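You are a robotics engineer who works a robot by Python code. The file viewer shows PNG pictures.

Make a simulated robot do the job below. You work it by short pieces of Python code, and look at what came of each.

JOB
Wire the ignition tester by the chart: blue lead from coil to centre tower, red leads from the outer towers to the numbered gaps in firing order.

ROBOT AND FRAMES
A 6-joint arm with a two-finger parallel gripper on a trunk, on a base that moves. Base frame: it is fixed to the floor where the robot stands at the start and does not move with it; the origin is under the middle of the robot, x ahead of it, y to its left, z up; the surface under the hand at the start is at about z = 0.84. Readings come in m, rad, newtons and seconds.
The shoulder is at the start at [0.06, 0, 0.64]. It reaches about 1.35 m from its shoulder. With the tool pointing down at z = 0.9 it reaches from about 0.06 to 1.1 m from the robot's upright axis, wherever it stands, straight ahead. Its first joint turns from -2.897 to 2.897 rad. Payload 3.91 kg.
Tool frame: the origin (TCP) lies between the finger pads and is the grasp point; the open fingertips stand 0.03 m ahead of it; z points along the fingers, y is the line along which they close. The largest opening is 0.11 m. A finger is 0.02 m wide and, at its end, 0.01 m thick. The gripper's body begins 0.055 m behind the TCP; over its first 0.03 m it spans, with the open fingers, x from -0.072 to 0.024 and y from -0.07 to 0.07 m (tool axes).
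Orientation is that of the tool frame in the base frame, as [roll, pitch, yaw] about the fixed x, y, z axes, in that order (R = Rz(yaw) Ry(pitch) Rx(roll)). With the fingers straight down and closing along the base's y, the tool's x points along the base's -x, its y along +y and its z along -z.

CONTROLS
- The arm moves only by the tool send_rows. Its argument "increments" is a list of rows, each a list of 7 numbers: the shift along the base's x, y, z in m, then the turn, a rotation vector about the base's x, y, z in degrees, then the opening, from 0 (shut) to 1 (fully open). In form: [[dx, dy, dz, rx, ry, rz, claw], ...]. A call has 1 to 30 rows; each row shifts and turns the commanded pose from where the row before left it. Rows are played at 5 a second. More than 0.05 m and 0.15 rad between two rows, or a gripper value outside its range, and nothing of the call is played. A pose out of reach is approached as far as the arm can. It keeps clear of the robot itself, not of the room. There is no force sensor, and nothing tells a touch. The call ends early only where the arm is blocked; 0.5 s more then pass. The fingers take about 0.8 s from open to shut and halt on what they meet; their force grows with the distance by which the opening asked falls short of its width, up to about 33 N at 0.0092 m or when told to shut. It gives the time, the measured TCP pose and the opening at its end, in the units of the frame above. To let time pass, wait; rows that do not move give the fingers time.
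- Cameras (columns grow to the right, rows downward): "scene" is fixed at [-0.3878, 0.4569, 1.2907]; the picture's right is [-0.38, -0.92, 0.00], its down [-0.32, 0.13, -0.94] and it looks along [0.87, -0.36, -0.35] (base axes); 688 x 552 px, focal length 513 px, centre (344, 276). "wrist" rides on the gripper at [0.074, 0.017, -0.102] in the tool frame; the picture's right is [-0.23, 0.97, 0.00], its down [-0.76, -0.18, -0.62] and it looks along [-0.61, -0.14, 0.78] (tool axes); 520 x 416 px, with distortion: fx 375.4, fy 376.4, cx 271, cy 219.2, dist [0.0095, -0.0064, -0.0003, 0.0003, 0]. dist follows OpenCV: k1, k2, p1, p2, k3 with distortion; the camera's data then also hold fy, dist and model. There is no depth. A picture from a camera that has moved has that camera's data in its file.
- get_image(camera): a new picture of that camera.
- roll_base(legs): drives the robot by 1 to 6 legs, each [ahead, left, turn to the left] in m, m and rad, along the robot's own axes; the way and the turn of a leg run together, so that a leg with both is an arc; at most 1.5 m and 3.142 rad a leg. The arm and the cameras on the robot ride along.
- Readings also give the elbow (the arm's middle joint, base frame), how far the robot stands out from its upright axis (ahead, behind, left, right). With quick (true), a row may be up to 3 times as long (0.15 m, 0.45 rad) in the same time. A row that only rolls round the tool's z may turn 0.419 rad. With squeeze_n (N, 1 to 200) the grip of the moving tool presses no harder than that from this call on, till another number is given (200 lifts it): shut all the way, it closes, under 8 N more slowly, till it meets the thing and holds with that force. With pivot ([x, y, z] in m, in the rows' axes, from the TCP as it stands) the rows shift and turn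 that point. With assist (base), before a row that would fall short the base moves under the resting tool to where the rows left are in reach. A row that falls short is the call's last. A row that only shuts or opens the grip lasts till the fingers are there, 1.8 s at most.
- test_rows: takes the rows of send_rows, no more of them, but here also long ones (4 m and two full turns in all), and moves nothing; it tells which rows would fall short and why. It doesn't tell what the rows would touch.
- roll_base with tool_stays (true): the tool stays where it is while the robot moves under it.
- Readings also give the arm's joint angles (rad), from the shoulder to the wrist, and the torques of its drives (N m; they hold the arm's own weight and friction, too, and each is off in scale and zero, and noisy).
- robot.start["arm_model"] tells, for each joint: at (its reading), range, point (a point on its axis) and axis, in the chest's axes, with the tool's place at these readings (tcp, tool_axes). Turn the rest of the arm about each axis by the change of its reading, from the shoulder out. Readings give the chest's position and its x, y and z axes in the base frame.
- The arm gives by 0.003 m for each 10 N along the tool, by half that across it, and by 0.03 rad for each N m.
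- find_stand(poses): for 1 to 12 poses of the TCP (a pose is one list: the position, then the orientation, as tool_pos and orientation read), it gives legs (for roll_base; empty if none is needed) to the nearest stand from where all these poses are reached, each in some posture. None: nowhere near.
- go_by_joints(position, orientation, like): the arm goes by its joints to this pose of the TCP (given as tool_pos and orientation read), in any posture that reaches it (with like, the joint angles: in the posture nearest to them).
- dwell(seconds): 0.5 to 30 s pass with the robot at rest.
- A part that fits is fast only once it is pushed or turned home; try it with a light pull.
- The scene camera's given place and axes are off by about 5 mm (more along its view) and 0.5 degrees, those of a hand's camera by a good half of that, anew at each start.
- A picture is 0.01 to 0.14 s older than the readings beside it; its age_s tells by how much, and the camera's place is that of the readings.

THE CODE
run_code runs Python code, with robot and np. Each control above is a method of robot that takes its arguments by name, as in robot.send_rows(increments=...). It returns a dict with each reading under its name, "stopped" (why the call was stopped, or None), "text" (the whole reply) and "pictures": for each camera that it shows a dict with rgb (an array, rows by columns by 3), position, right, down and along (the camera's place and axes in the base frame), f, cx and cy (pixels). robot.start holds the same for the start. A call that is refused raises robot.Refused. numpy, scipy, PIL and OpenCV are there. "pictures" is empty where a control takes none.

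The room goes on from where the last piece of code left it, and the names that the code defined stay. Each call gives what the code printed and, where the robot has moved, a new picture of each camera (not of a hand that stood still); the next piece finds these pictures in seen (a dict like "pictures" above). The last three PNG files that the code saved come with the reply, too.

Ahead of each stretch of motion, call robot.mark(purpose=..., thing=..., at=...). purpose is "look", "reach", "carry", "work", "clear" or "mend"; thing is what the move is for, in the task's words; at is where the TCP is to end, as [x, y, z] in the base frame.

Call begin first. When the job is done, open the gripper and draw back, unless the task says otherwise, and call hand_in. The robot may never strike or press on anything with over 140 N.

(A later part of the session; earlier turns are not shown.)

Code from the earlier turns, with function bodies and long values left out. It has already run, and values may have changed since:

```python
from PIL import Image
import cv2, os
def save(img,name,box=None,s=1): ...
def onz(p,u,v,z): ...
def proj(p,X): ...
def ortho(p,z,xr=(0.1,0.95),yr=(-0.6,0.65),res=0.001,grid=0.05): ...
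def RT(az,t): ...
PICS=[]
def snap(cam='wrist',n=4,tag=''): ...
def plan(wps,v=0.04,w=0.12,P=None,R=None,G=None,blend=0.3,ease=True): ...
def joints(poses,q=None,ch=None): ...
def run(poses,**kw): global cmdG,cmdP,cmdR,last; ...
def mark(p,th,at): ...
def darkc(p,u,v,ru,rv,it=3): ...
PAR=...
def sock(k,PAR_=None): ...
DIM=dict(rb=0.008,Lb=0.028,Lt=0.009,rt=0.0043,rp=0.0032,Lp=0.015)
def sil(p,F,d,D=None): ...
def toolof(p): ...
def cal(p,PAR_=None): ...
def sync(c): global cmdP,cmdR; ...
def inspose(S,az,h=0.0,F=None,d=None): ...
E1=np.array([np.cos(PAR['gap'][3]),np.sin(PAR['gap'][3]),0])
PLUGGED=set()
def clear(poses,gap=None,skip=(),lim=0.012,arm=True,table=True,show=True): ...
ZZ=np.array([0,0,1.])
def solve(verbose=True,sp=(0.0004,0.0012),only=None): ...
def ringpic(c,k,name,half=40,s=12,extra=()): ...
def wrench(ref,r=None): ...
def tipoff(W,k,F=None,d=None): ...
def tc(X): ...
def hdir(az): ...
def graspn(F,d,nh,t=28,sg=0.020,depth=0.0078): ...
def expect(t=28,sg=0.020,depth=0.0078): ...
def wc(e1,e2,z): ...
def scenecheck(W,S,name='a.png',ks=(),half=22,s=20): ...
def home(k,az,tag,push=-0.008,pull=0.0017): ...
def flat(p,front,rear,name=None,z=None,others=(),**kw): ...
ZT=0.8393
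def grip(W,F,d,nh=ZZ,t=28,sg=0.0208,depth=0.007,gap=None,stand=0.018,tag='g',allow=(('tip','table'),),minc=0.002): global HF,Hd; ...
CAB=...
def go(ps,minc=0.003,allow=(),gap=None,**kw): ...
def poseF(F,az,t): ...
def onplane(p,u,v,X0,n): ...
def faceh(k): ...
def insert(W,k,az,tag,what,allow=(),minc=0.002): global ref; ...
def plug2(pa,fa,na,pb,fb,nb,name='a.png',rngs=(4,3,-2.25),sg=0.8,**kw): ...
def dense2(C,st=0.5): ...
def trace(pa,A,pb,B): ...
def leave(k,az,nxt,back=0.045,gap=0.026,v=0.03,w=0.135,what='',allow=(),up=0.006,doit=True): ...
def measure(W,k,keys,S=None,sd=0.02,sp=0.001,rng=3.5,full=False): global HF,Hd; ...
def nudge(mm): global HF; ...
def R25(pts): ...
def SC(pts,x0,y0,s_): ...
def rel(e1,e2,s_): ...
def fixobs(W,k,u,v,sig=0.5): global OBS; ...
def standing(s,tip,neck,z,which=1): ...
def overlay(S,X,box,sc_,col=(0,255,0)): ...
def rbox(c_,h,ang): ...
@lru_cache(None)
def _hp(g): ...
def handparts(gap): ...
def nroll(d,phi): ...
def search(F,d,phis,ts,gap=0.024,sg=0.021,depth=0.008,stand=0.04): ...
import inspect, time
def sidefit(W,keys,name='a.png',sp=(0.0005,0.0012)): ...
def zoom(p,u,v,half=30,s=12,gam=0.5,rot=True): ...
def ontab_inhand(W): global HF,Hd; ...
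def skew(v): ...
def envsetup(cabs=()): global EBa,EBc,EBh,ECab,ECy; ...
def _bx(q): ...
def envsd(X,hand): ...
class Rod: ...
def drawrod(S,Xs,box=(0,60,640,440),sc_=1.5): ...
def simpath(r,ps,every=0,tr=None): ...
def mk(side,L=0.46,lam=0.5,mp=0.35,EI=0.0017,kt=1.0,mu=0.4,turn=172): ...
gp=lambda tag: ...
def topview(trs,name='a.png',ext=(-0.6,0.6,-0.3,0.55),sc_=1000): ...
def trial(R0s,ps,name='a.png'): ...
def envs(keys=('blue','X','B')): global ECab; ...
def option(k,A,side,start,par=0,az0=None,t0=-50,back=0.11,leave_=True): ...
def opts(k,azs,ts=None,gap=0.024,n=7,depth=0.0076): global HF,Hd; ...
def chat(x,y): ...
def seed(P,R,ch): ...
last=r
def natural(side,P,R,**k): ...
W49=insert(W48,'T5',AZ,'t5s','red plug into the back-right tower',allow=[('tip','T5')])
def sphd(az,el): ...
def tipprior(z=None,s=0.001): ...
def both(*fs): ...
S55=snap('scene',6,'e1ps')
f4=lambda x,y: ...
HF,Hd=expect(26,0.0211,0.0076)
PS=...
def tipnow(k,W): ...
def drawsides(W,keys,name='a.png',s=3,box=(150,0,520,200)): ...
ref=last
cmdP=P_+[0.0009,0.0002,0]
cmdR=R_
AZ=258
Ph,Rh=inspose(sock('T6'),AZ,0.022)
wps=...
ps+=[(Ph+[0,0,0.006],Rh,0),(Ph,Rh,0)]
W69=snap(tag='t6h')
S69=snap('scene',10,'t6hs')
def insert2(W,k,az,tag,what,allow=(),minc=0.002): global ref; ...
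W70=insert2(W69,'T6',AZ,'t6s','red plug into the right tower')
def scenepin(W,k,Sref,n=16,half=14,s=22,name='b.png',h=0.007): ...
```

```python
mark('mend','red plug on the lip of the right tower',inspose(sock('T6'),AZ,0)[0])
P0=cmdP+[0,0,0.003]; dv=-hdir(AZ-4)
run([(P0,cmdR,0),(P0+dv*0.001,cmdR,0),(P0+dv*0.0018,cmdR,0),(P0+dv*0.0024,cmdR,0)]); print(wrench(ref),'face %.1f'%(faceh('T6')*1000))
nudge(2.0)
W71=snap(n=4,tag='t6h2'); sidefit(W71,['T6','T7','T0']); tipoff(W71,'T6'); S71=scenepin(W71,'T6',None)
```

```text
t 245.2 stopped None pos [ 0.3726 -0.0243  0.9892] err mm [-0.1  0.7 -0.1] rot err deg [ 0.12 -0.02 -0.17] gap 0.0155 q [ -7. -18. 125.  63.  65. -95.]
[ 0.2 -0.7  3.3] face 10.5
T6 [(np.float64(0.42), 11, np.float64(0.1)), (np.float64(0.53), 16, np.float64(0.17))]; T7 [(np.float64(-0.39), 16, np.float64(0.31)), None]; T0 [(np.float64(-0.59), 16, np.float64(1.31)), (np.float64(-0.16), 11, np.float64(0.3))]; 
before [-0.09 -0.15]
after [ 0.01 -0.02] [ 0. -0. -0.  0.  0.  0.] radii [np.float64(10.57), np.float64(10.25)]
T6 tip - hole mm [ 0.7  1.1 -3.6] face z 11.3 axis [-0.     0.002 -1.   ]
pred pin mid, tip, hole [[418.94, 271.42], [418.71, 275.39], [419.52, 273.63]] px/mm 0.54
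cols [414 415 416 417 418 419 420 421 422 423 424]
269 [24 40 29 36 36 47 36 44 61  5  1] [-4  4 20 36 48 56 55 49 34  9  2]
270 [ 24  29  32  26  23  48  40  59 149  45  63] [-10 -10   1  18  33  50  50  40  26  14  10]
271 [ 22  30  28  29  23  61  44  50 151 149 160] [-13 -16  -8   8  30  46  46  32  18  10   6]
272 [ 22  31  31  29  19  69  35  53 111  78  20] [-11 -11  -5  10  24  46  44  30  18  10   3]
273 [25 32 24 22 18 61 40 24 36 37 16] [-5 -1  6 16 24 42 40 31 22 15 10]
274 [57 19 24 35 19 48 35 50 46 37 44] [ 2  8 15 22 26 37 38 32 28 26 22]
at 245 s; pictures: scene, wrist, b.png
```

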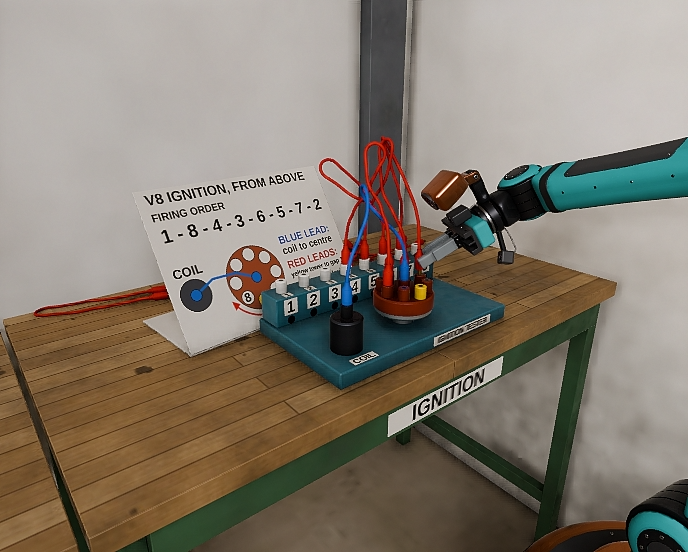

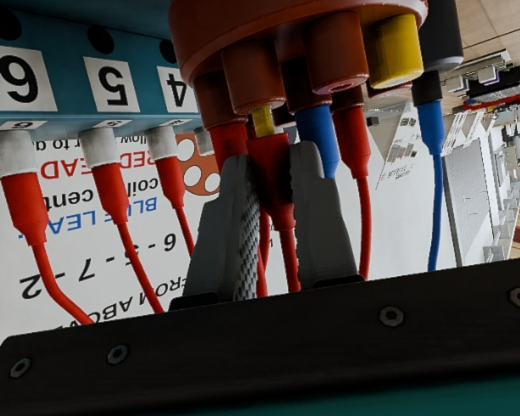

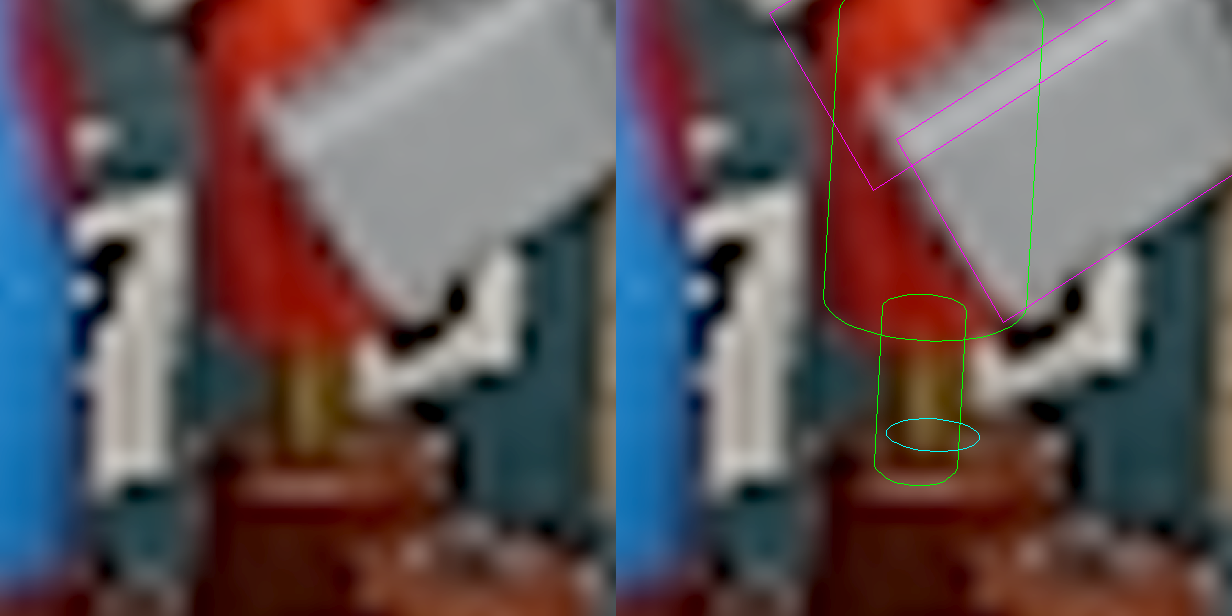

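```python
nudge(1.0); print(HF); tipoff(W71,'T6')
P_,R_=inspose(sock('T6'),AZ,0.0112); print((P_-cmdP)*1000); cmdP=P_; cmdR=R_
mark('work','red plug into the right tower',inspose(sock('T6'),AZ,0)[0])
W72=home('T6',AZ,'t6s2')
```

```text
[0.0135 0.0002 0.0309]
T6 tip - hole mm [ 0.3  0.2 -3.5] face z 11.4 axis [-0.     0.002 -1.   ]
[0.2846 0.5246 0.4052]
t 246.8 stopped None pos [ 0.3732 -0.0264  0.978 ] err mm [ 0.2 -1.9  7.5] rot err deg [ 1.33 -0.65 -0.14] gap 0.0155 q [ -7. -18. 127.  65.  65. -98.]
force [ 0.7  1.1 27. ]
T6 tip - hole mm [  1.   -0.3 -13.7] face z 1.2 axis [ 0.012  0.023 -1.   ]
t 247.7 stopped None pos [ 0.3723 -0.0251  0.9793] err mm [-0.7 -0.6 -2.2] rot err deg [ 0.07 -0.01 -0.11] gap 0.0155 q [ -7. -18. 127.  64.  65. -96.]
force [-3.6 -5.2 -2.5]
T6 tip - hole mm [  0.2  -0.6 -13.9] face z 1.0 axis [ 0.     0.002 -1.   ]
at 248 s; pictures: scene, wrist, b.png
```

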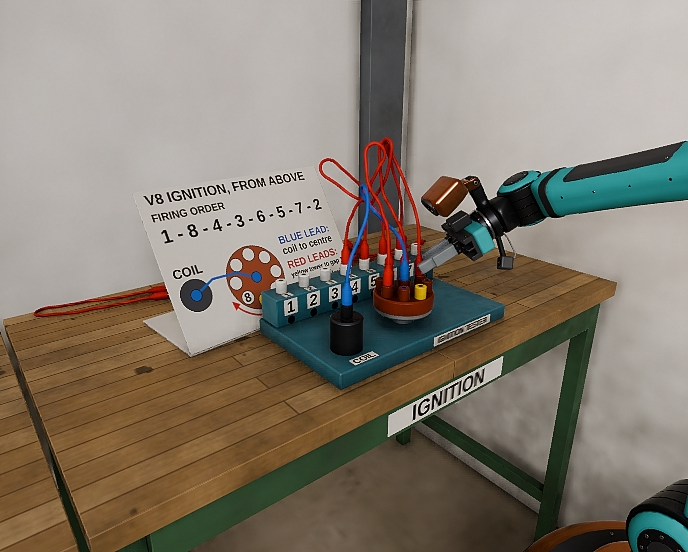

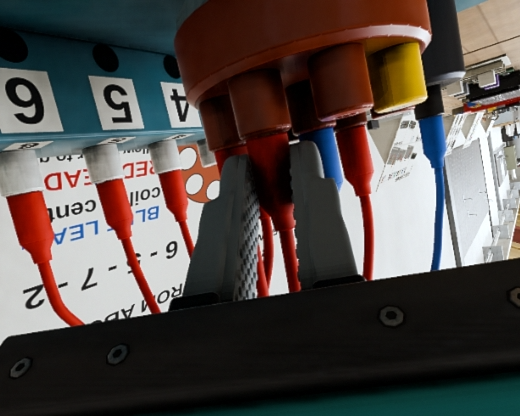

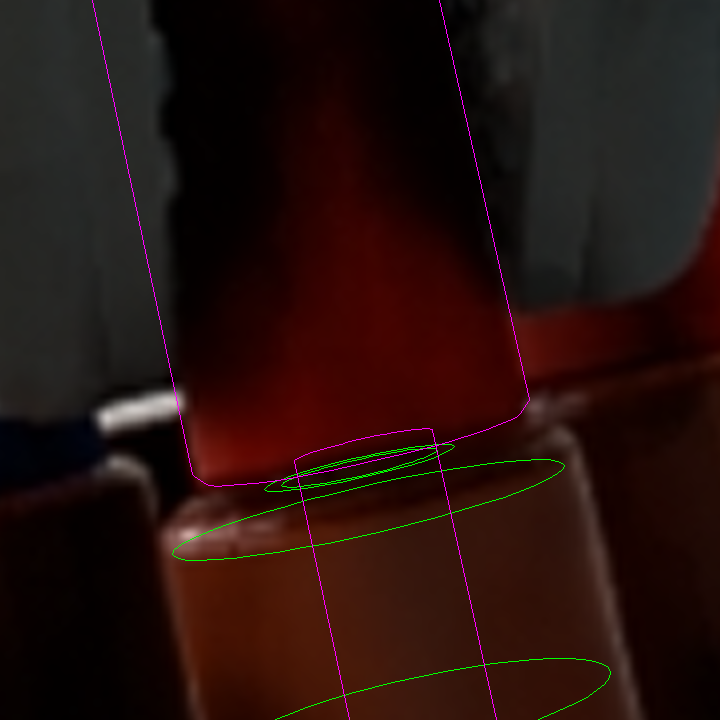

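```python
r=run([(cmdP+[0,0,0.0015],cmdR,0)]); print(wrench(ref),'face %.1f'%(faceh('T6')*1000))
W73=snap(n=10,tag='t6s3'); tipoff(W73,'T6')
Image.fromarray(np.hstack([zoom(W73,268,138,half=34,s=10,gam=0.42),zoom(W49,268,138,half=34,s=10,gam=0.42)])).save('a.png')
```

```text
t 248.0 stopped None pos [ 0.3723 -0.0249  0.9795] err mm [-0.7 -0.4 -3.5] rot err deg [-0.22  0.03 -0.1 ] gap 0.0155 q [ -7. -18. 126.  63.  65. -96.]
[-1.7 -3.7 -8.1] face 1.0
T6 tip - hole mm [ -0.2  -1.  -13.7] face z 1.2 axis [-0.001 -0.003 -1.   ]
at 248 s; pictures: scene, wrist, a.png
```

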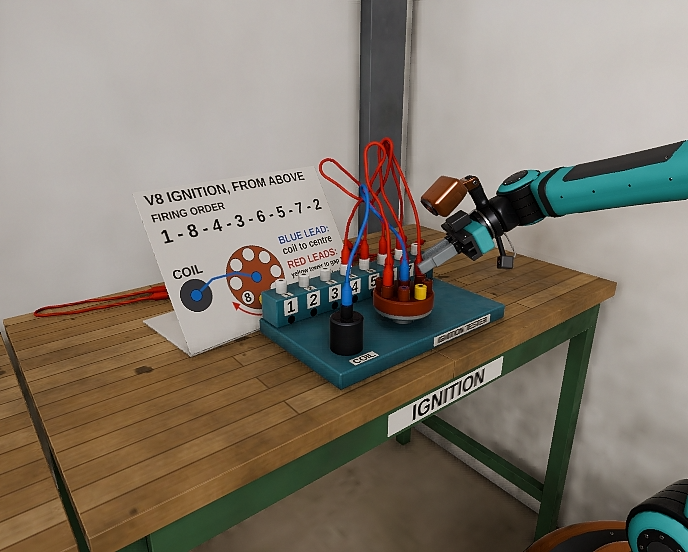

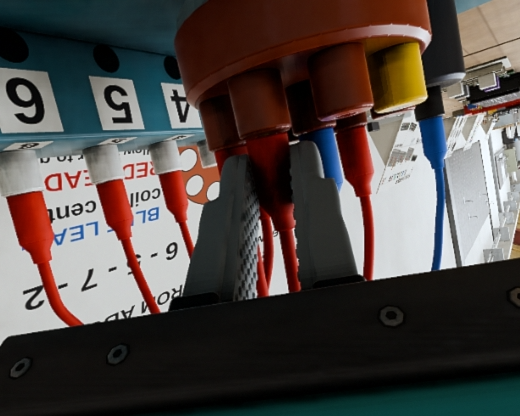

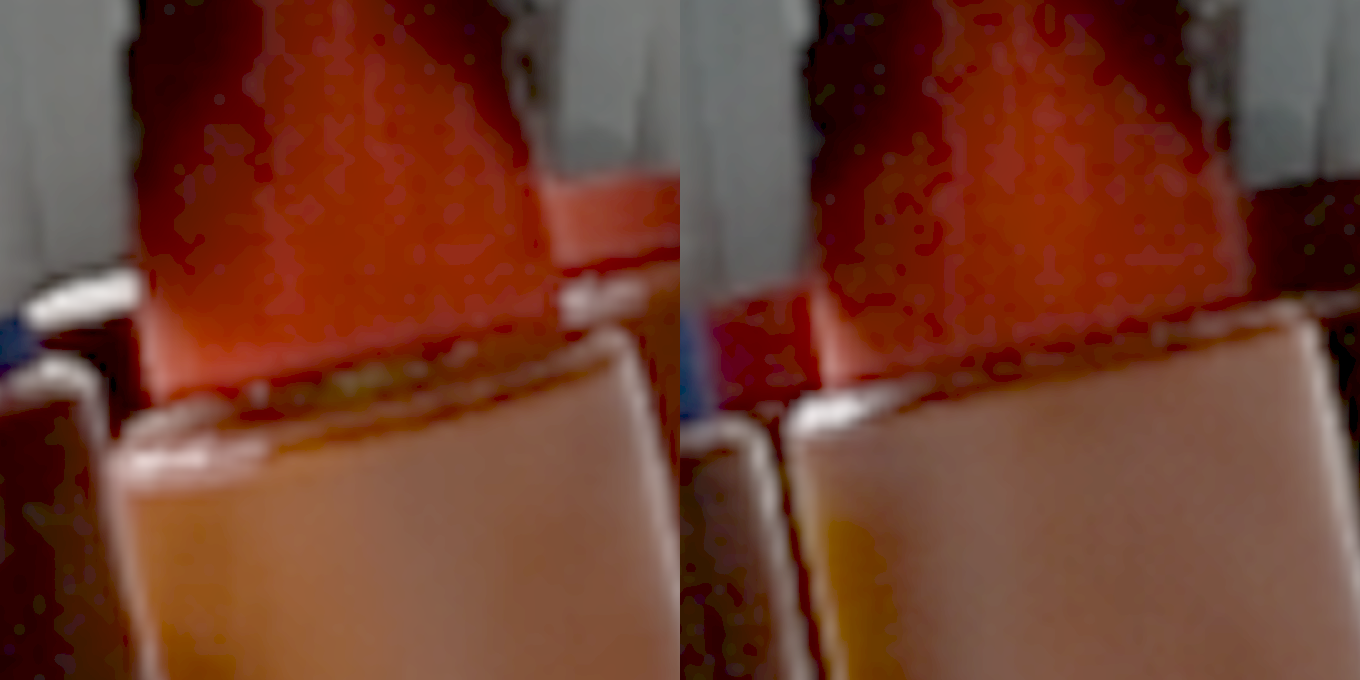

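```python
P4,R=inspose(sock('T6'),AZ,-0.0125); P4=P4+[0.0,-0.0003,0]
r=run(plan([(P4,R,0)],v=0.004,ease=False)+[(P4,R,0)]); print(wrench(ref),'face %.1f'%(faceh('T6')*1000))
W74=snap(n=10,tag='t6s4'); tipoff(W74,'T6')
Image.fromarray(np.hstack([zoom(W73,268,138,half=34,s=10,gam=0.42),zoom(W74,268,138,half=34,s=10,gam=0.42)])).save('a.png')
```

```text
t 249.3 stopped None pos [ 0.3721 -0.0262  0.979 ] err mm [-0.9 -1.4 13. ] rot err deg [ 2.03 -0.93 -0.11] gap 0.0155 q [ -6. -18. 127.  66.  65. -99.]
[ 3.5  5.1 38.9] face 1.3
T6 tip - hole mm [ -0.3  -0.2 -13.8] face z 1.1 axis [ 0.017  0.036 -0.999]
at 249 s; pictures: scene, wrist, a.png
```

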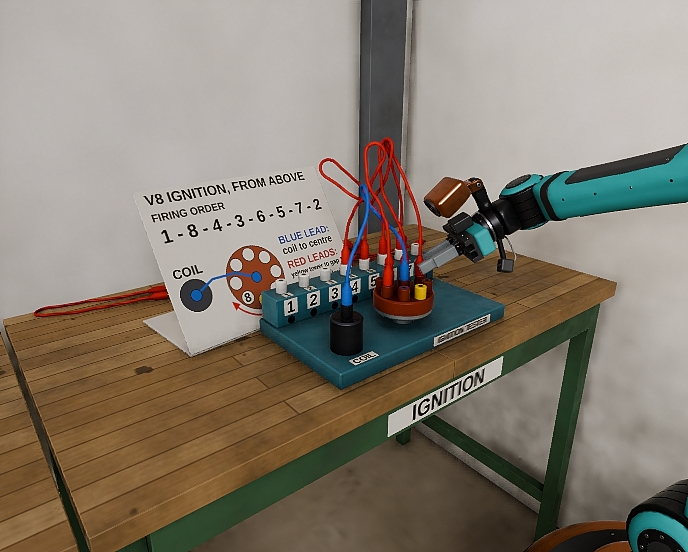

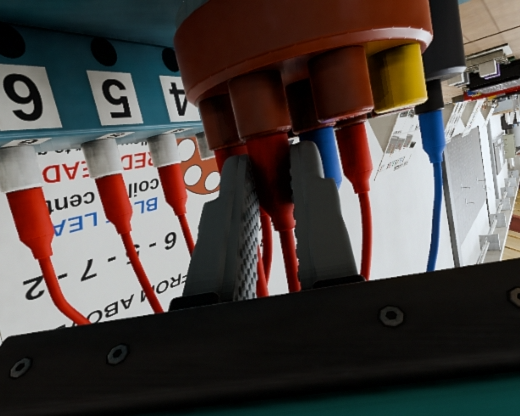

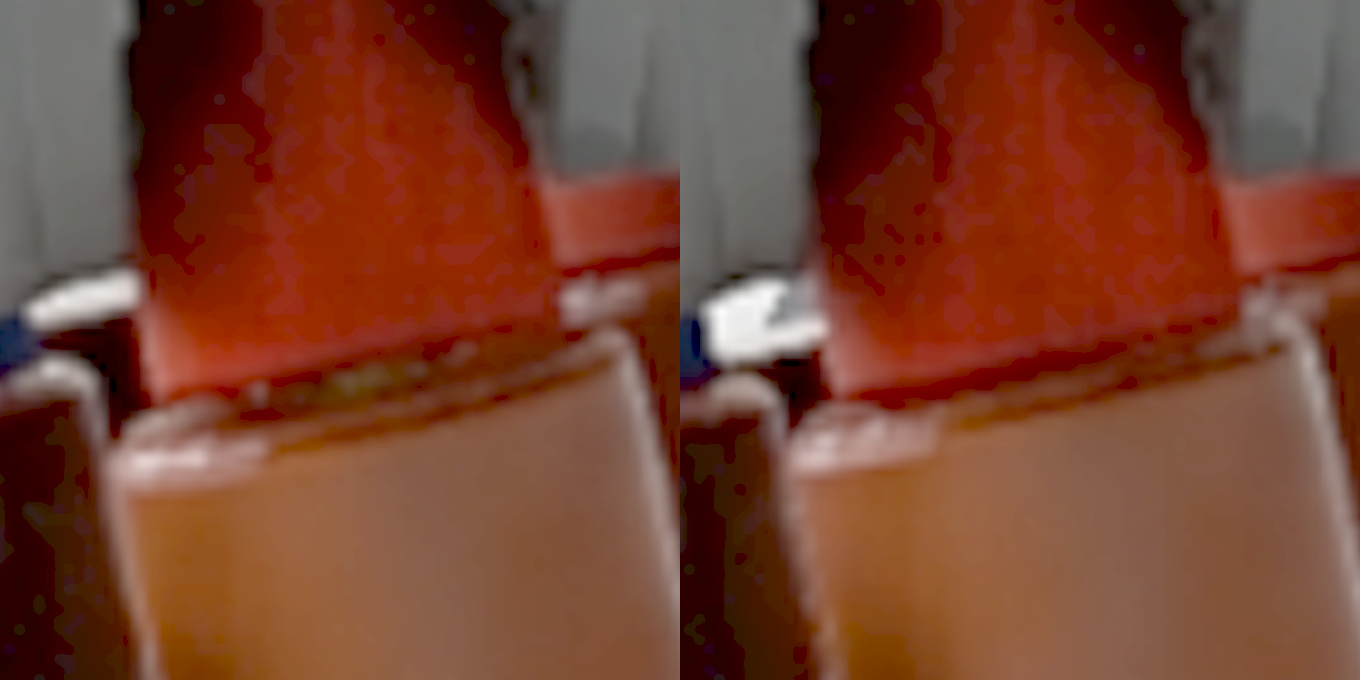

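```python
PLUGGED.add('T6')
o=ortho(cal(PICS[1]),ZT+0.005,xr=(0.62,0.96),yr=(-0.36,0.06),res=0.0003,grid=0.05)
Image.fromarray(o).save('a.png')
print(tc([0.8,0,0.84]),tc([0.9,-0.1,0.84]),tc([0.86,-0.26,0.84]))
```

```text
[ 0.153  0.409 -0.111] [ 0.277  0.477 -0.111] [ 0.42   0.394 -0.111]
at 249 s; pictures: a.png
```

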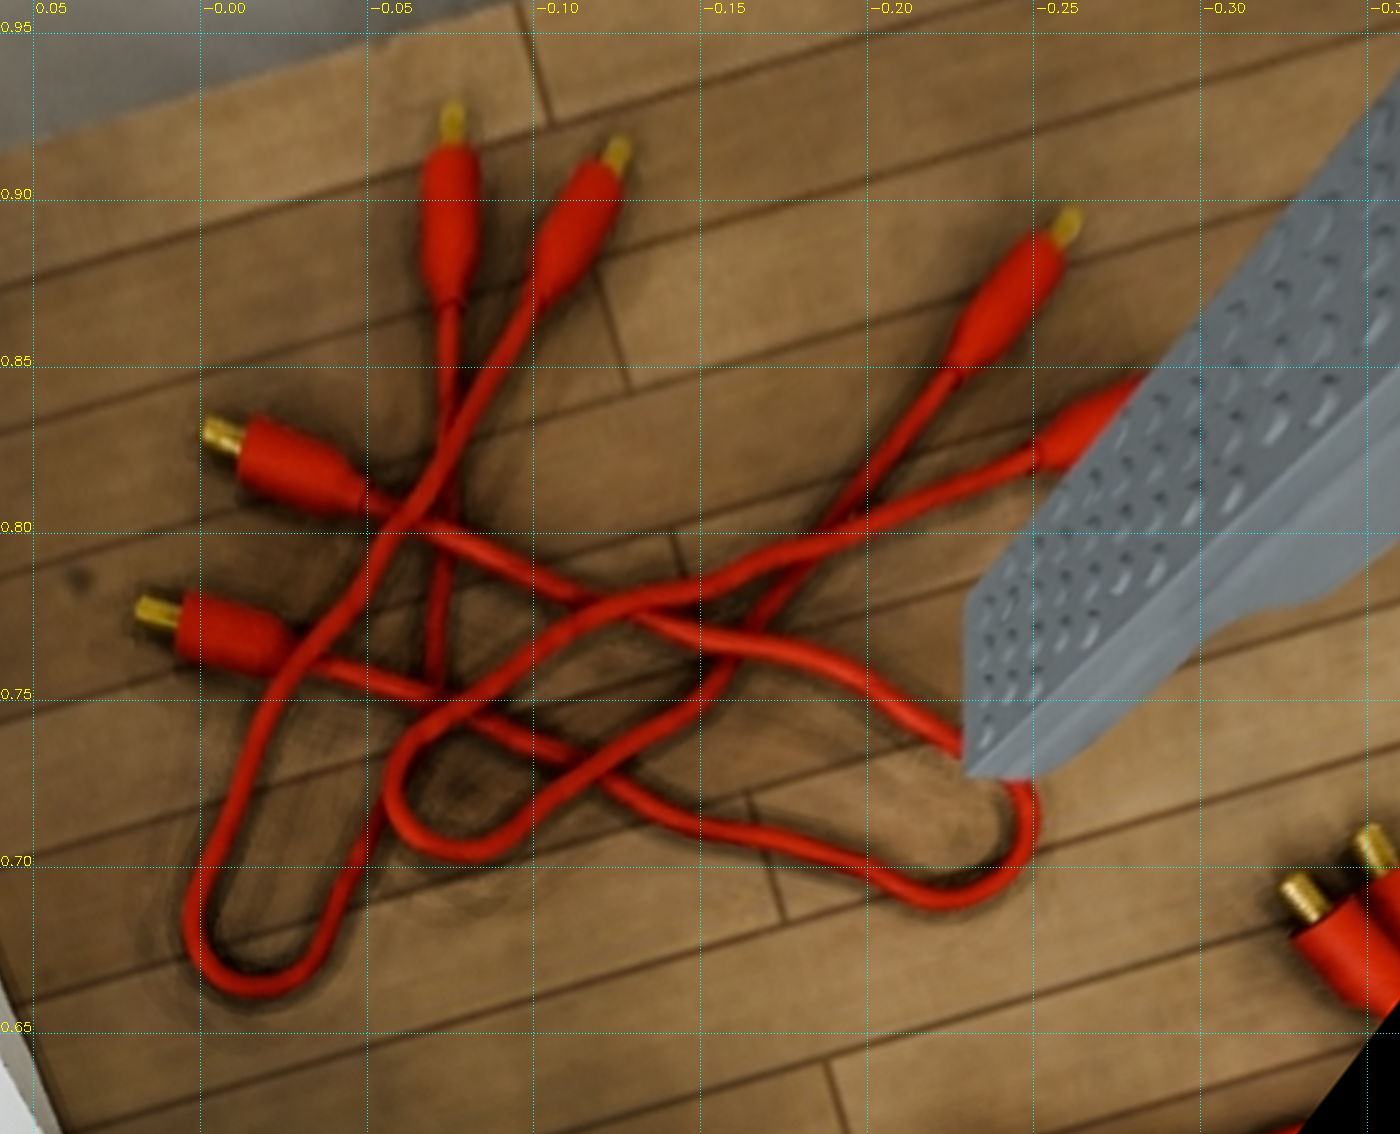

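```python
P_,R_=inspose(sock('T6'),AZ,0.0028)
Fh=np.array([0.842,-0.285,ZT+0.0084]); dh=hdir(-64)
Pg,Rg,n=graspn(Fh,dh,ZZ,24,0.0211,0.0074); g=0.03/0.11; g1=0.024/0.11
Pr=P_-[0,0,0.002]; Pb=Pr+hdir(AZ)*0.045+[0,0,0.008]
ps0=[((cmdP+Pr)/2,cmdR,0),(Pr,cmdR,0),(Pr,cmdR,g1)]+plan([(Pb,cmdR,g1)],P=Pr,G=g1,v=0.016,ease=False)
nxt=[(wc(0.2,-0.02,1.02),RT(268,-42),g),(wc(0.36,0.17,1.02),RT(285,-8),g),(Pg+n*0.07,Rg,g)]
ps1=plan(nxt,P=Pb,G=g1,v=0.04,w=0.13,ease=False); ps=ps0+ps1
print(len(ps0),len(ps)); b=clear(ps[1:],lim=0.02); print(np.degrees(joints(ps)).round(0)[::4],np.degrees(joints(ps))[-1].round(0))
mark('clear','red plug in the right tower',Pb)
go(ps0,allow=[('*','plugT6'),('*','T6'),('tip','T7')])
mark('reach','red lead for gap 8',Pg)
go(ps1); time.sleep(0.3)
W75=snap(tag='h1p'); S75=snap('scene',6,'h1ps')
save(S75['rgb'],'b.png',(280,110,540,340),4)
```

```text
6 21
close: tip-plugT6 -1.7@0, tip-T6 4.4@0, tip-plugT5 4.5@1, tip-T7 5.1@1, finger-plugT6 6.1@0, tip-T5 13.7@1, tip-plugC 16.3@1, tip-~D 18.2@1, finger-T7 19.8@1
[[  -7.  -17.  127.   64.   65.  -97.]
 [  -3.  -18.  126.   63.   69.  -98.]
 [   7.  -12.  113.   41.   85. -101.]
 [   5.    2.   95.   20.   87. -106.]
 [   1.   15.   80.   -1.   84. -109.]
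 [  -4.   27.   70.  -23.   75. -108.]] [  -4.   27.   70.  -23.   75. -108.]
close: tip-T6 -1.9@0, tip-plugT6 -1.8@0, finger-plugT6 3.7@0, tip-plugT5 4.5@2, tip-T7 4.5@0, tip-T5 10.5@0
t 251.2 stopped None pos [ 0.3631 -0.0673  0.987 ] err mm [-0.6  1.2 -0.3] rot err deg [ 0.12 -0.05 -0.16] gap 0.0242 q [ -1. -19. 127.  62.  71. -98.]
close: 
t 254.7 stopped None pos [ 0.8307 -0.2622  0.9429] err mm [-0.8  1.3  1.6] rot err deg [ 0.06  0.12 -0.15] gap 0.0303 q [  -4.   26.   71.  -23.   75. -107.]
at 255 s; pictures: scene, wrist, b.png
```

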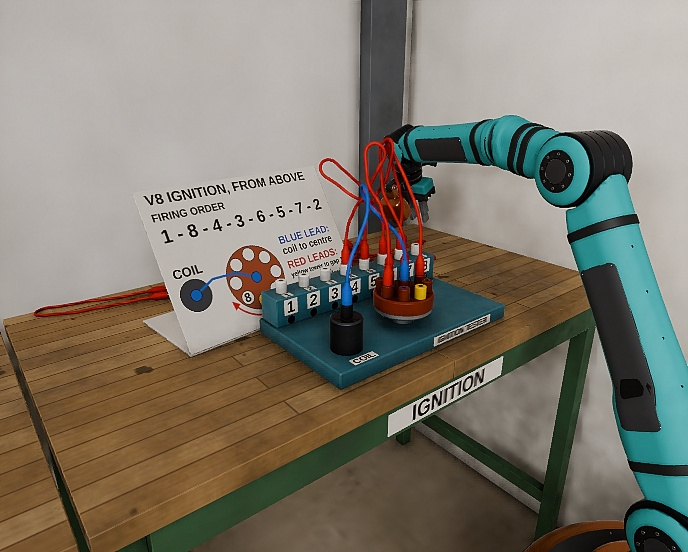

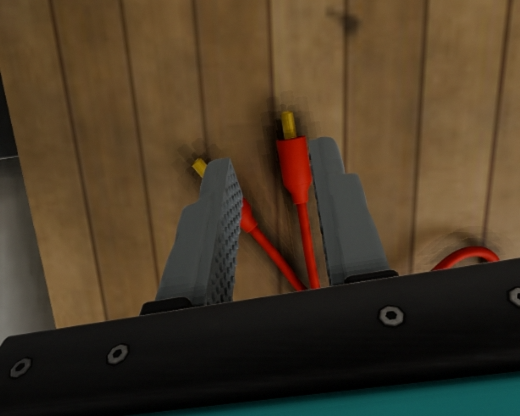

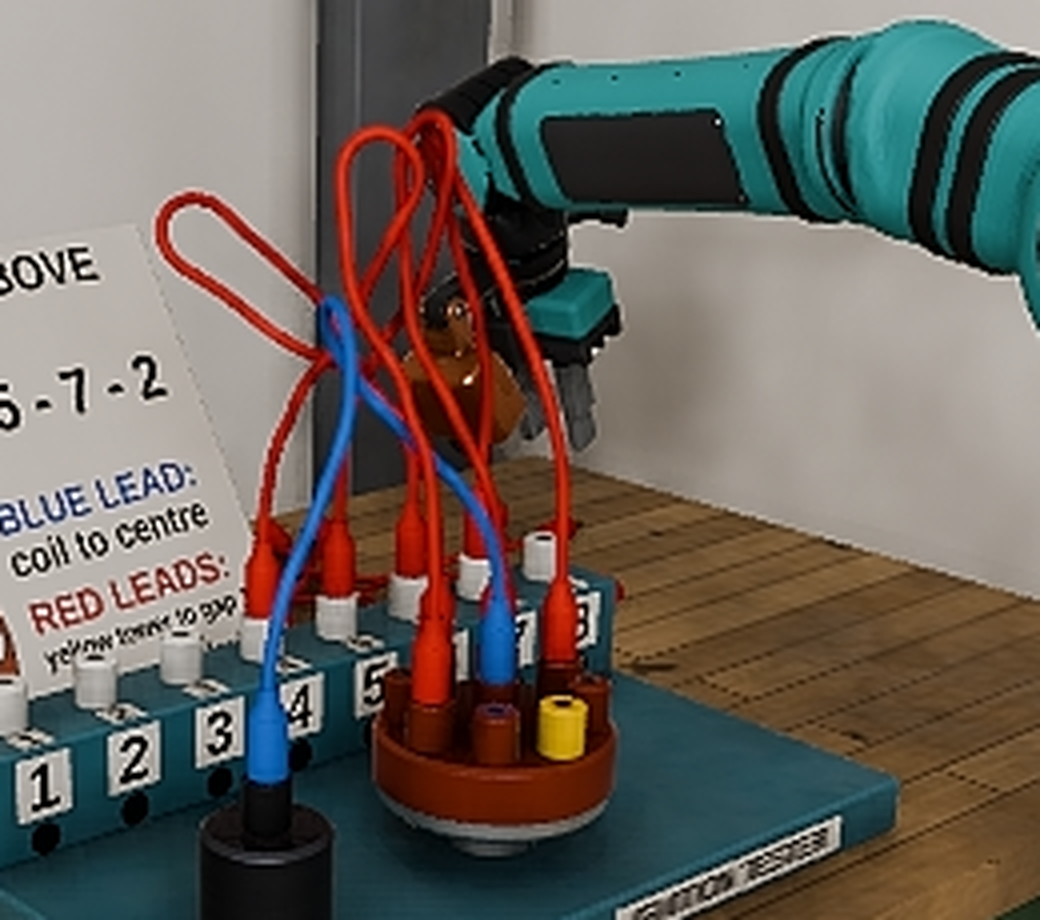

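```python
Fh2,dh2=flat(cal(W75),(291,139),(301,201),name='a.png',rngs=(5,3,-2.25,-2)); print(Fh2-Fh)
W76=grip(W75,Fh2,dh2,t=24.5,sg=0.0212,depth=0.0073,stand=0.02,tag='h1g')
HF,Hd=expect(24.5,0.0212,0.0073); ontab_inhand(W76)
```

```text
plug F [ 0.8342 -0.2816  0.8477] d [ 0.4102 -0.912  -0.0004] az -65.8 el -0.0 n 115 rms 0.24 {}
[-0.0078  0.0034 -0.    ]
sync [-0.3  1.3  1.5] [ 0.12  0.15 -0.15]
close: tip-table 1.1@6
t 256.9 stopped None pos [ 0.8235 -0.2613  0.8716] err mm [-0.7 -1.9  0.2] rot err deg [ 0.02 -0.02 -0.03] gap 0.0154 q [  -4.   26.   78.  -25.   69. -102.]
force [-3.8 -2.4  6.1]
expect [0.0123 0.     0.0316]
plug F [ 0.8325 -0.2823  0.848 ] d [ 0.4161 -0.9093 -0.0035] az -65.4 el -0.2 n 78 rms 0.17 {}
in hand F [ 0.011  -0.0002  0.0309] d [ 0.9087 -0.0061  0.4174] angle 24.7 tip [ 0.0246 -0.0003  0.0371]
plug F [ 0.8325 -0.2824  0.8477] d [ 0.4196 -0.9077 -0.0001] az -65.2 el -0.0 n 72 rms 0.10 {}
in hand [ 0.011  -0.0002  0.0312] [ 0.9101 -0.003   0.4143] angle 24.5
at 257 s; pictures: scene, wrist, a.png, b.png
```

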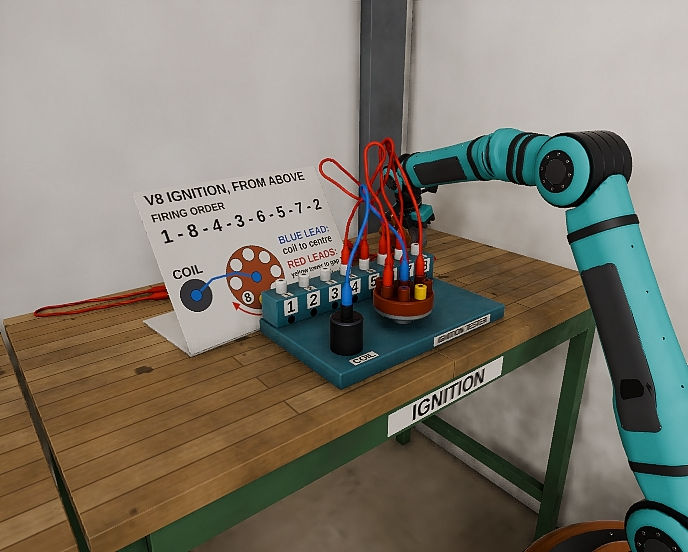

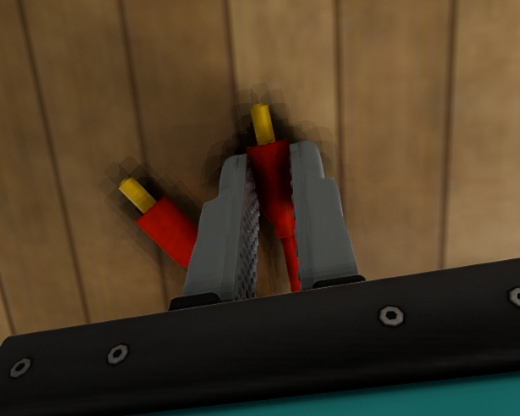

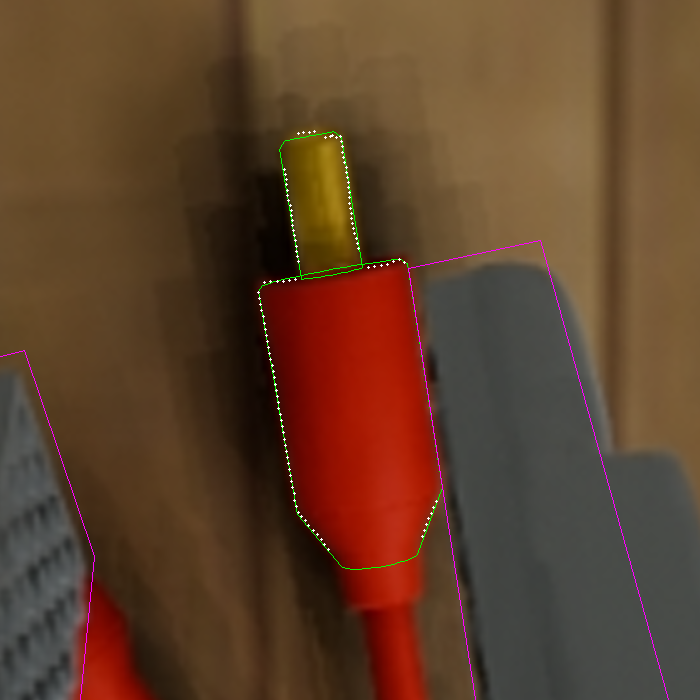

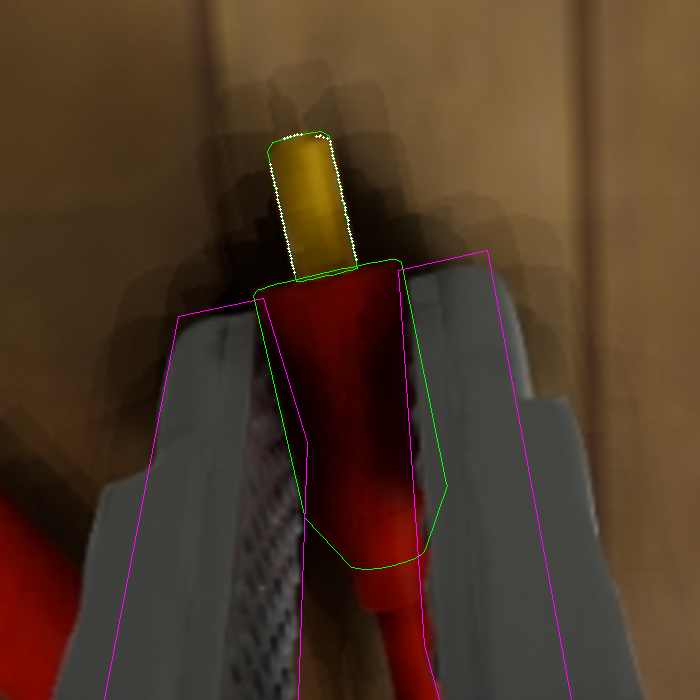

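```python
sc=cal(S75); nE=np.cross(sock('G7')-sock('T6'),ZZ); nE/=np.linalg.norm(nE)
pts=SC([(560,575),(557,480),(540,390),(500,280),(460,190),(440,125),(440,170),(470,290),(485,400),(478,490)],280,110,4)
CAB['E']=np.array([onplane(sc,u,v,sock('T6'),nE) for u,v in pts]); print(np.array([tc(c) for c in CAB['E']]))
envs(('blue','X','B','D','E'))
R0s=[mk(1,L=0.46,turn=205,**k).start(cmdP,cmdR) for k in PS]; R0s[0].say('start'); print('H2',tc([0.878,-0.25,0.85]),'cross',tc([0.76,-0.16,0.85]),'U',tc([0.70,-0.08,0.85]),'held',tc(Fh2))
AZ=288; Ph,Rh=inspose(sock('G8'),AZ,0.022); Pi,_=inspose(sock('G8'),AZ,0)
wps=[(cmdP+[0,0,0.04],cmdR,0),(*poseF(wc(0.37,0.30,1.03),292,0),0),(*poseF(wc(0.31,0.22,1.12),288,-25),0),(*poseF(wc(0.36,0.10,1.11),284,-42),0),(*poseF(wc(0.37,0.075,1.04),284,-52),0),(*poseF(wc(0.26,0.105,0.995),AZ,-62),0),(Ph+[0,0,0.012],Rh,0)]
ps=plan(wps,v=0.03,w=0.135); print(len(ps)); clear(ps+[(Pi,Rh,0.24)],lim=0.02); print(np.degrees(joints(ps))[:,4].max())
rs,trs=trial(R0s,ps+[(Pi,Rh,0)])
```

```text
[[0.044 0.006 0.037]
 [0.051 0.017 0.079]
 [0.07  0.048 0.113]
 [0.113 0.121 0.149]
 [0.161 0.202 0.18 ]
 [0.189 0.249 0.209]
 [0.188 0.246 0.184]
 [0.145 0.176 0.132]
 [0.124 0.139 0.083]
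 [0.128 0.146 0.032]]
start free plug [ 0.408  0.426 -0.103] az 319 el 1 apex [ 0.393  0.358 -0.103]
H2 [ 0.415  0.414 -0.101] cross [ 0.296  0.326 -0.101] U [ 0.202  0.29  -0.101] held [ 0.433  0.363 -0.103]
27
close: tip-G8 3.8@27, tip-table 15.8@0
111.12292591194269
 free plug [ 0.216  0.061 -0.098] az 16 el -80 apex [ 0.234 -0.014  0.156]
 free plug [ 0.22   0.087 -0.099] az 350 el -65 apex [ 0.189 -0.015  0.138]
 free plug [ 0.223  0.087 -0.098] az 19 el -72 apex [0.246 0.007 0.147]
at 257 s; pictures: a.png
```

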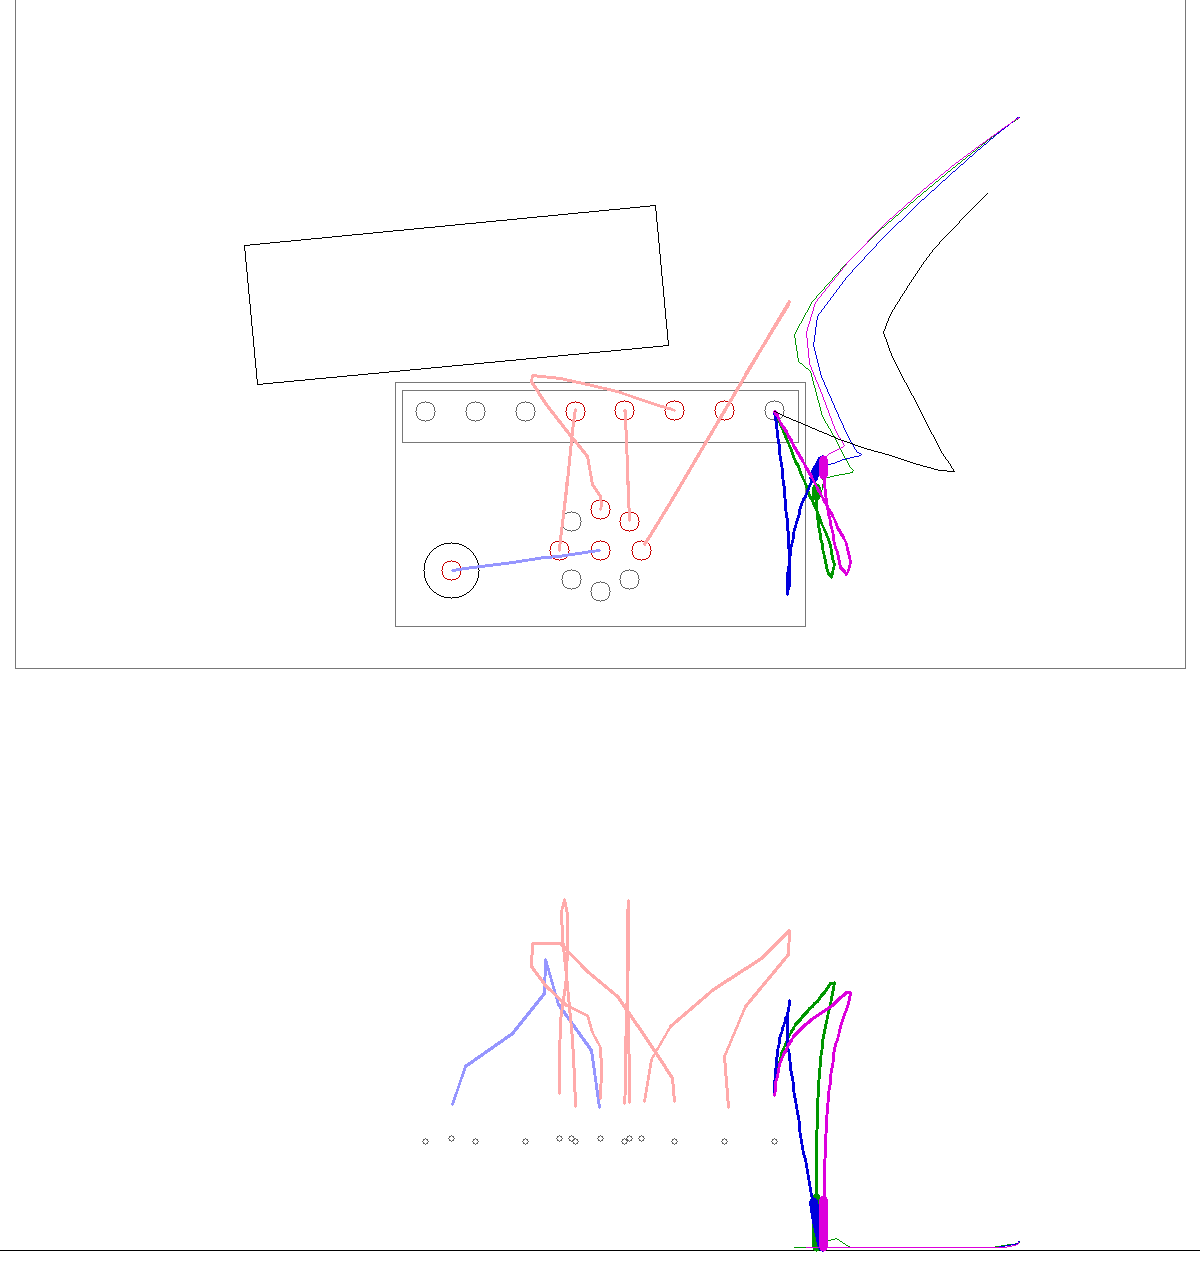

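```python
CAB['E']=np.array([rel(0.041,0,0.037),rel(0.043,0.005,0.09),rel(0.04,0.03,0.17),rel(0.035,0.06,0.24),rel(0.06,0.09,0.22),rel(0.1,0.12,0.13),rel(0.124,0.137,0.07),rel(0.125,0.138,0.035)])
envs(('blue','X','B','D','E'))
AZ=288; Ph,Rh=inspose(sock('G8'),AZ,0.022); Pi,_=inspose(sock('G8'),AZ,0)
wps=[(cmdP+[0,0,0.04],cmdR,0),(*poseF(wc(0.385,0.30,1.03),292,0),0),(*poseF(wc(0.385,0.2,1.12),286,-25),0),(*poseF(wc(0.43,0.08,1.11),280,-40),0),(*poseF(wc(0.42,0.05,1.03),278,-50),0),(*poseF(wc(0.27,0.095,0.99),AZ-2,-62),0),(Ph+[0,0,0.012],Rh,0)]
ps=plan(wps,v=0.03,w=0.135); print(len(ps)); clear(ps+[(Pi,Rh,0.24)],lim=0.02); print(np.degrees(joints(ps))[:,4].max())
rs,trs=trial(R0s,ps+[(Pi,Rh,0)],name=None); print([tc(X[-1])[:2].tolist() for X in trs[1][::3]])
```

```text
29
close: tip-G8 3.8@29, tip-table 15.9@0
111.83611061643823
 free plug [ 0.216  0.06  -0.098] az 15 el -80 apex [ 0.233 -0.014  0.156]
 free plug [ 0.234  0.078 -0.099] az 335 el -64 apex [ 0.183 -0.015  0.138]
 free plug [ 0.243  0.075 -0.098] az 359 el -77 apex [ 0.257 -0.005  0.153]
[[0.418, 0.432], [0.419, 0.434], [0.4, 0.418], [0.338, 0.351], [0.283, 0.224], [0.305, 0.133], [0.323, 0.091], [0.323, 0.087], [0.271, 0.079], [0.244, 0.074], [0.239, 0.079]]
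at 257 s; pictures: none, as the robot has not moved
```

```python
mark('carry','red lead to gap 8',Pi)
p1=plan(wps[:4],v=0.026,w=0.135); print(len(p1)); go(p1); time.sleep(0.4)
S77=snap('scene',2,'h1cs'); save(S77['rgb'],'b.png',(340,60,640,340),3.5)
```

```text
20
close: 
t 262.3 stopped None pos [ 0.5634 -0.3709  1.1375] err mm [ 0.5 -2.4 -3.5] rot err deg [-0.38 -0.18 -0.14] gap 0.0154 q [  22.    9.   77.   36.  112. -113.]
at 262 s; pictures: scene, wrist, b.png
```

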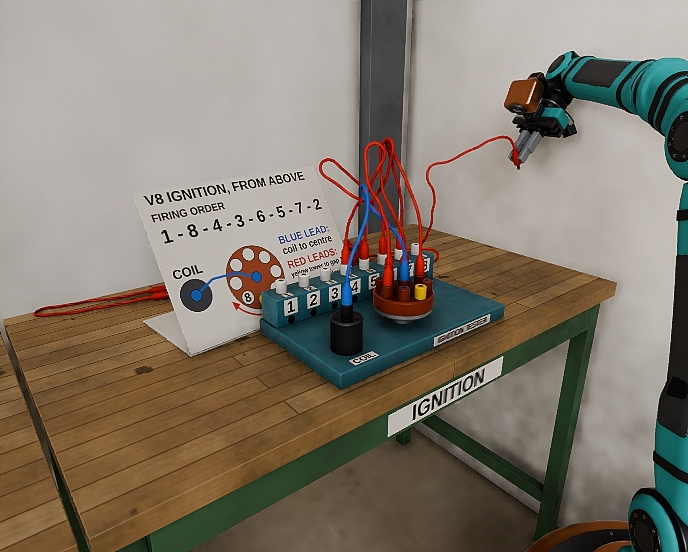

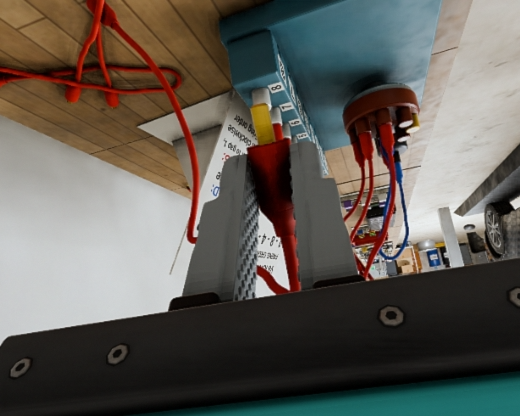

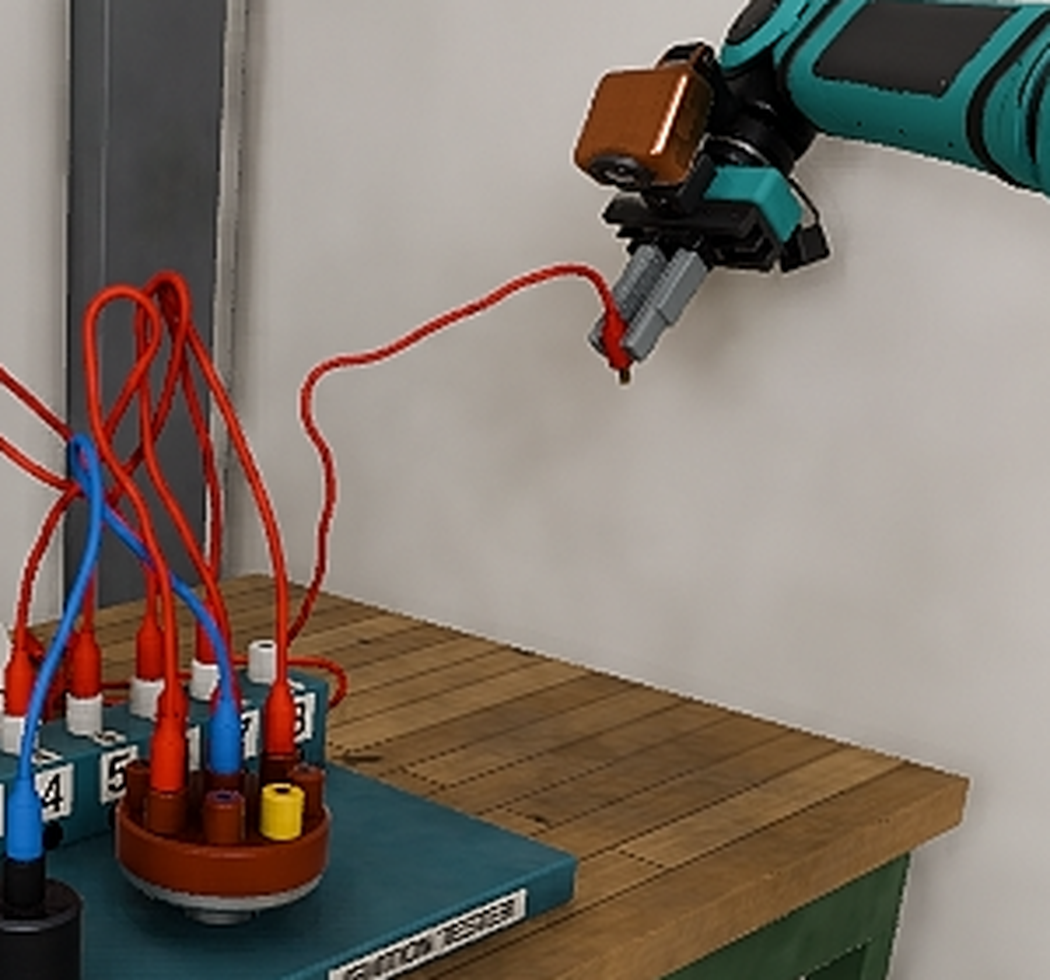

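```python
W77=snap(n=6,tag='h1c')
Image.fromarray(np.ascontiguousarray(cv2.resize(W77['rgb'][0:150,0:240],None,fx=5.5,fy=5.5,interpolation=cv2.INTER_CUBIC)[::-1,::-1])).save('a.png')
c=cal(W77)
for uv in((100,8),(108,18),(73,92),(113,98),(178,78),(5,78)): print(uv,tc(onz(c,*uv,ZT+0.008)),onz(c,*uv,ZT+0.008).round(3))
```

```text
(100, 8) [ 0.283  0.271 -0.104] [ 0.703 -0.163  0.847]
(108, 18) [ 0.269  0.273 -0.104] [ 0.701 -0.148  0.847]
(73, 92) [ 0.179  0.404 -0.104] [ 0.802 -0.026  0.847]
(113, 98) [ 0.141  0.368 -0.104] [0.758 0.001 0.847]
(178, 78) [ 0.139  0.263 -0.104] [ 0.656 -0.027  0.847]
(5, 78) [ 0.242  0.449 -0.104] [ 0.863 -0.074  0.847]
at 262 s; pictures: a.png
```

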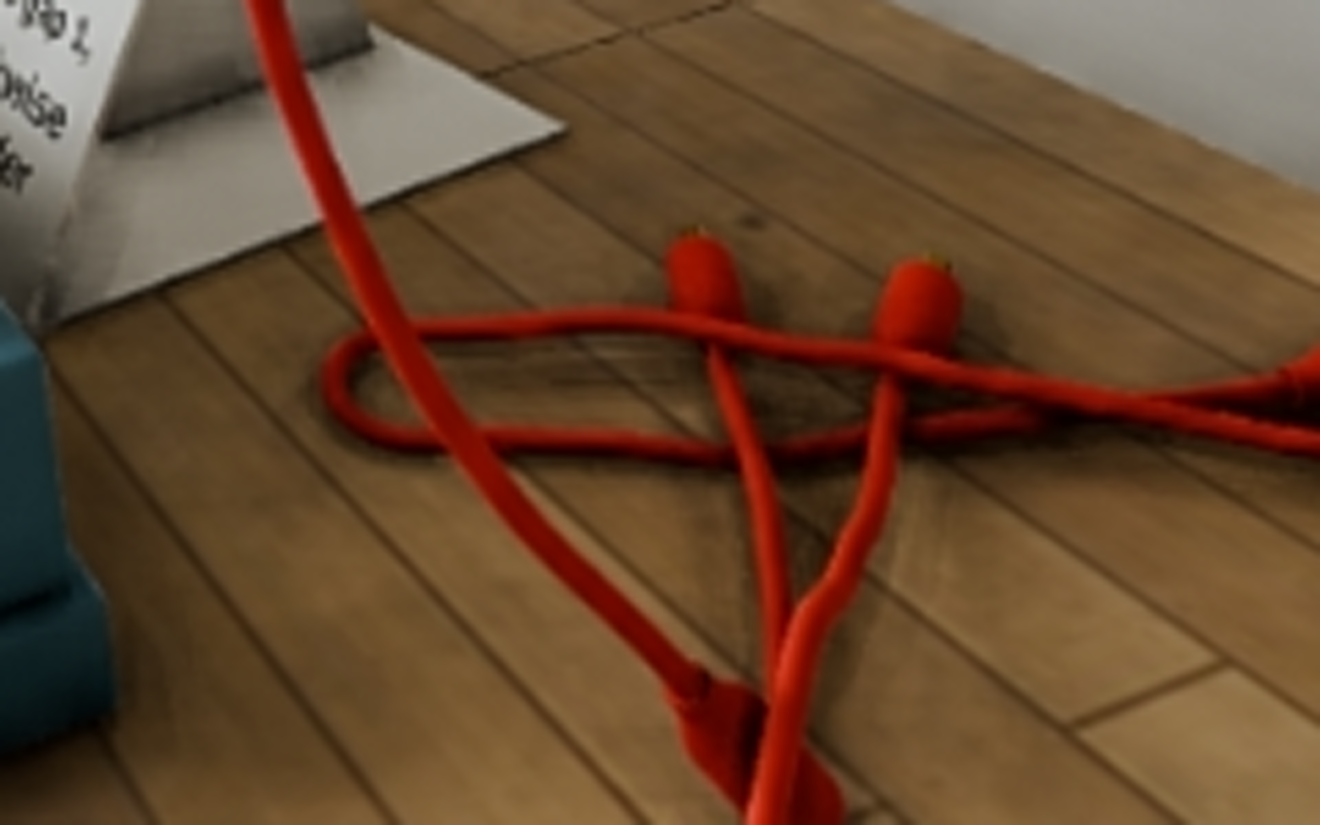

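```python
go(plan([(*poseF(wc(0.41,-0.01,1.115),272,-42),0)],v=0.018,w=0.1)); time.sleep(0.8)
W78=snap(n=2,tag='h1c2'); S78=snap('scene',2,'h1c2s'); save(S78['rgb'],'b.png',(340,60,640,340),3.5)
```

```text
close: 
t 264.2 stopped None pos [ 0.471  -0.3781  1.1434] err mm [ 1.7 -2.6 -2.2] rot err deg [-0.35  0.1   0.15] gap 0.0154 q [  27.    0.   88.   38.  110. -111.]
at 265 s; pictures: scene, wrist, b.png
```

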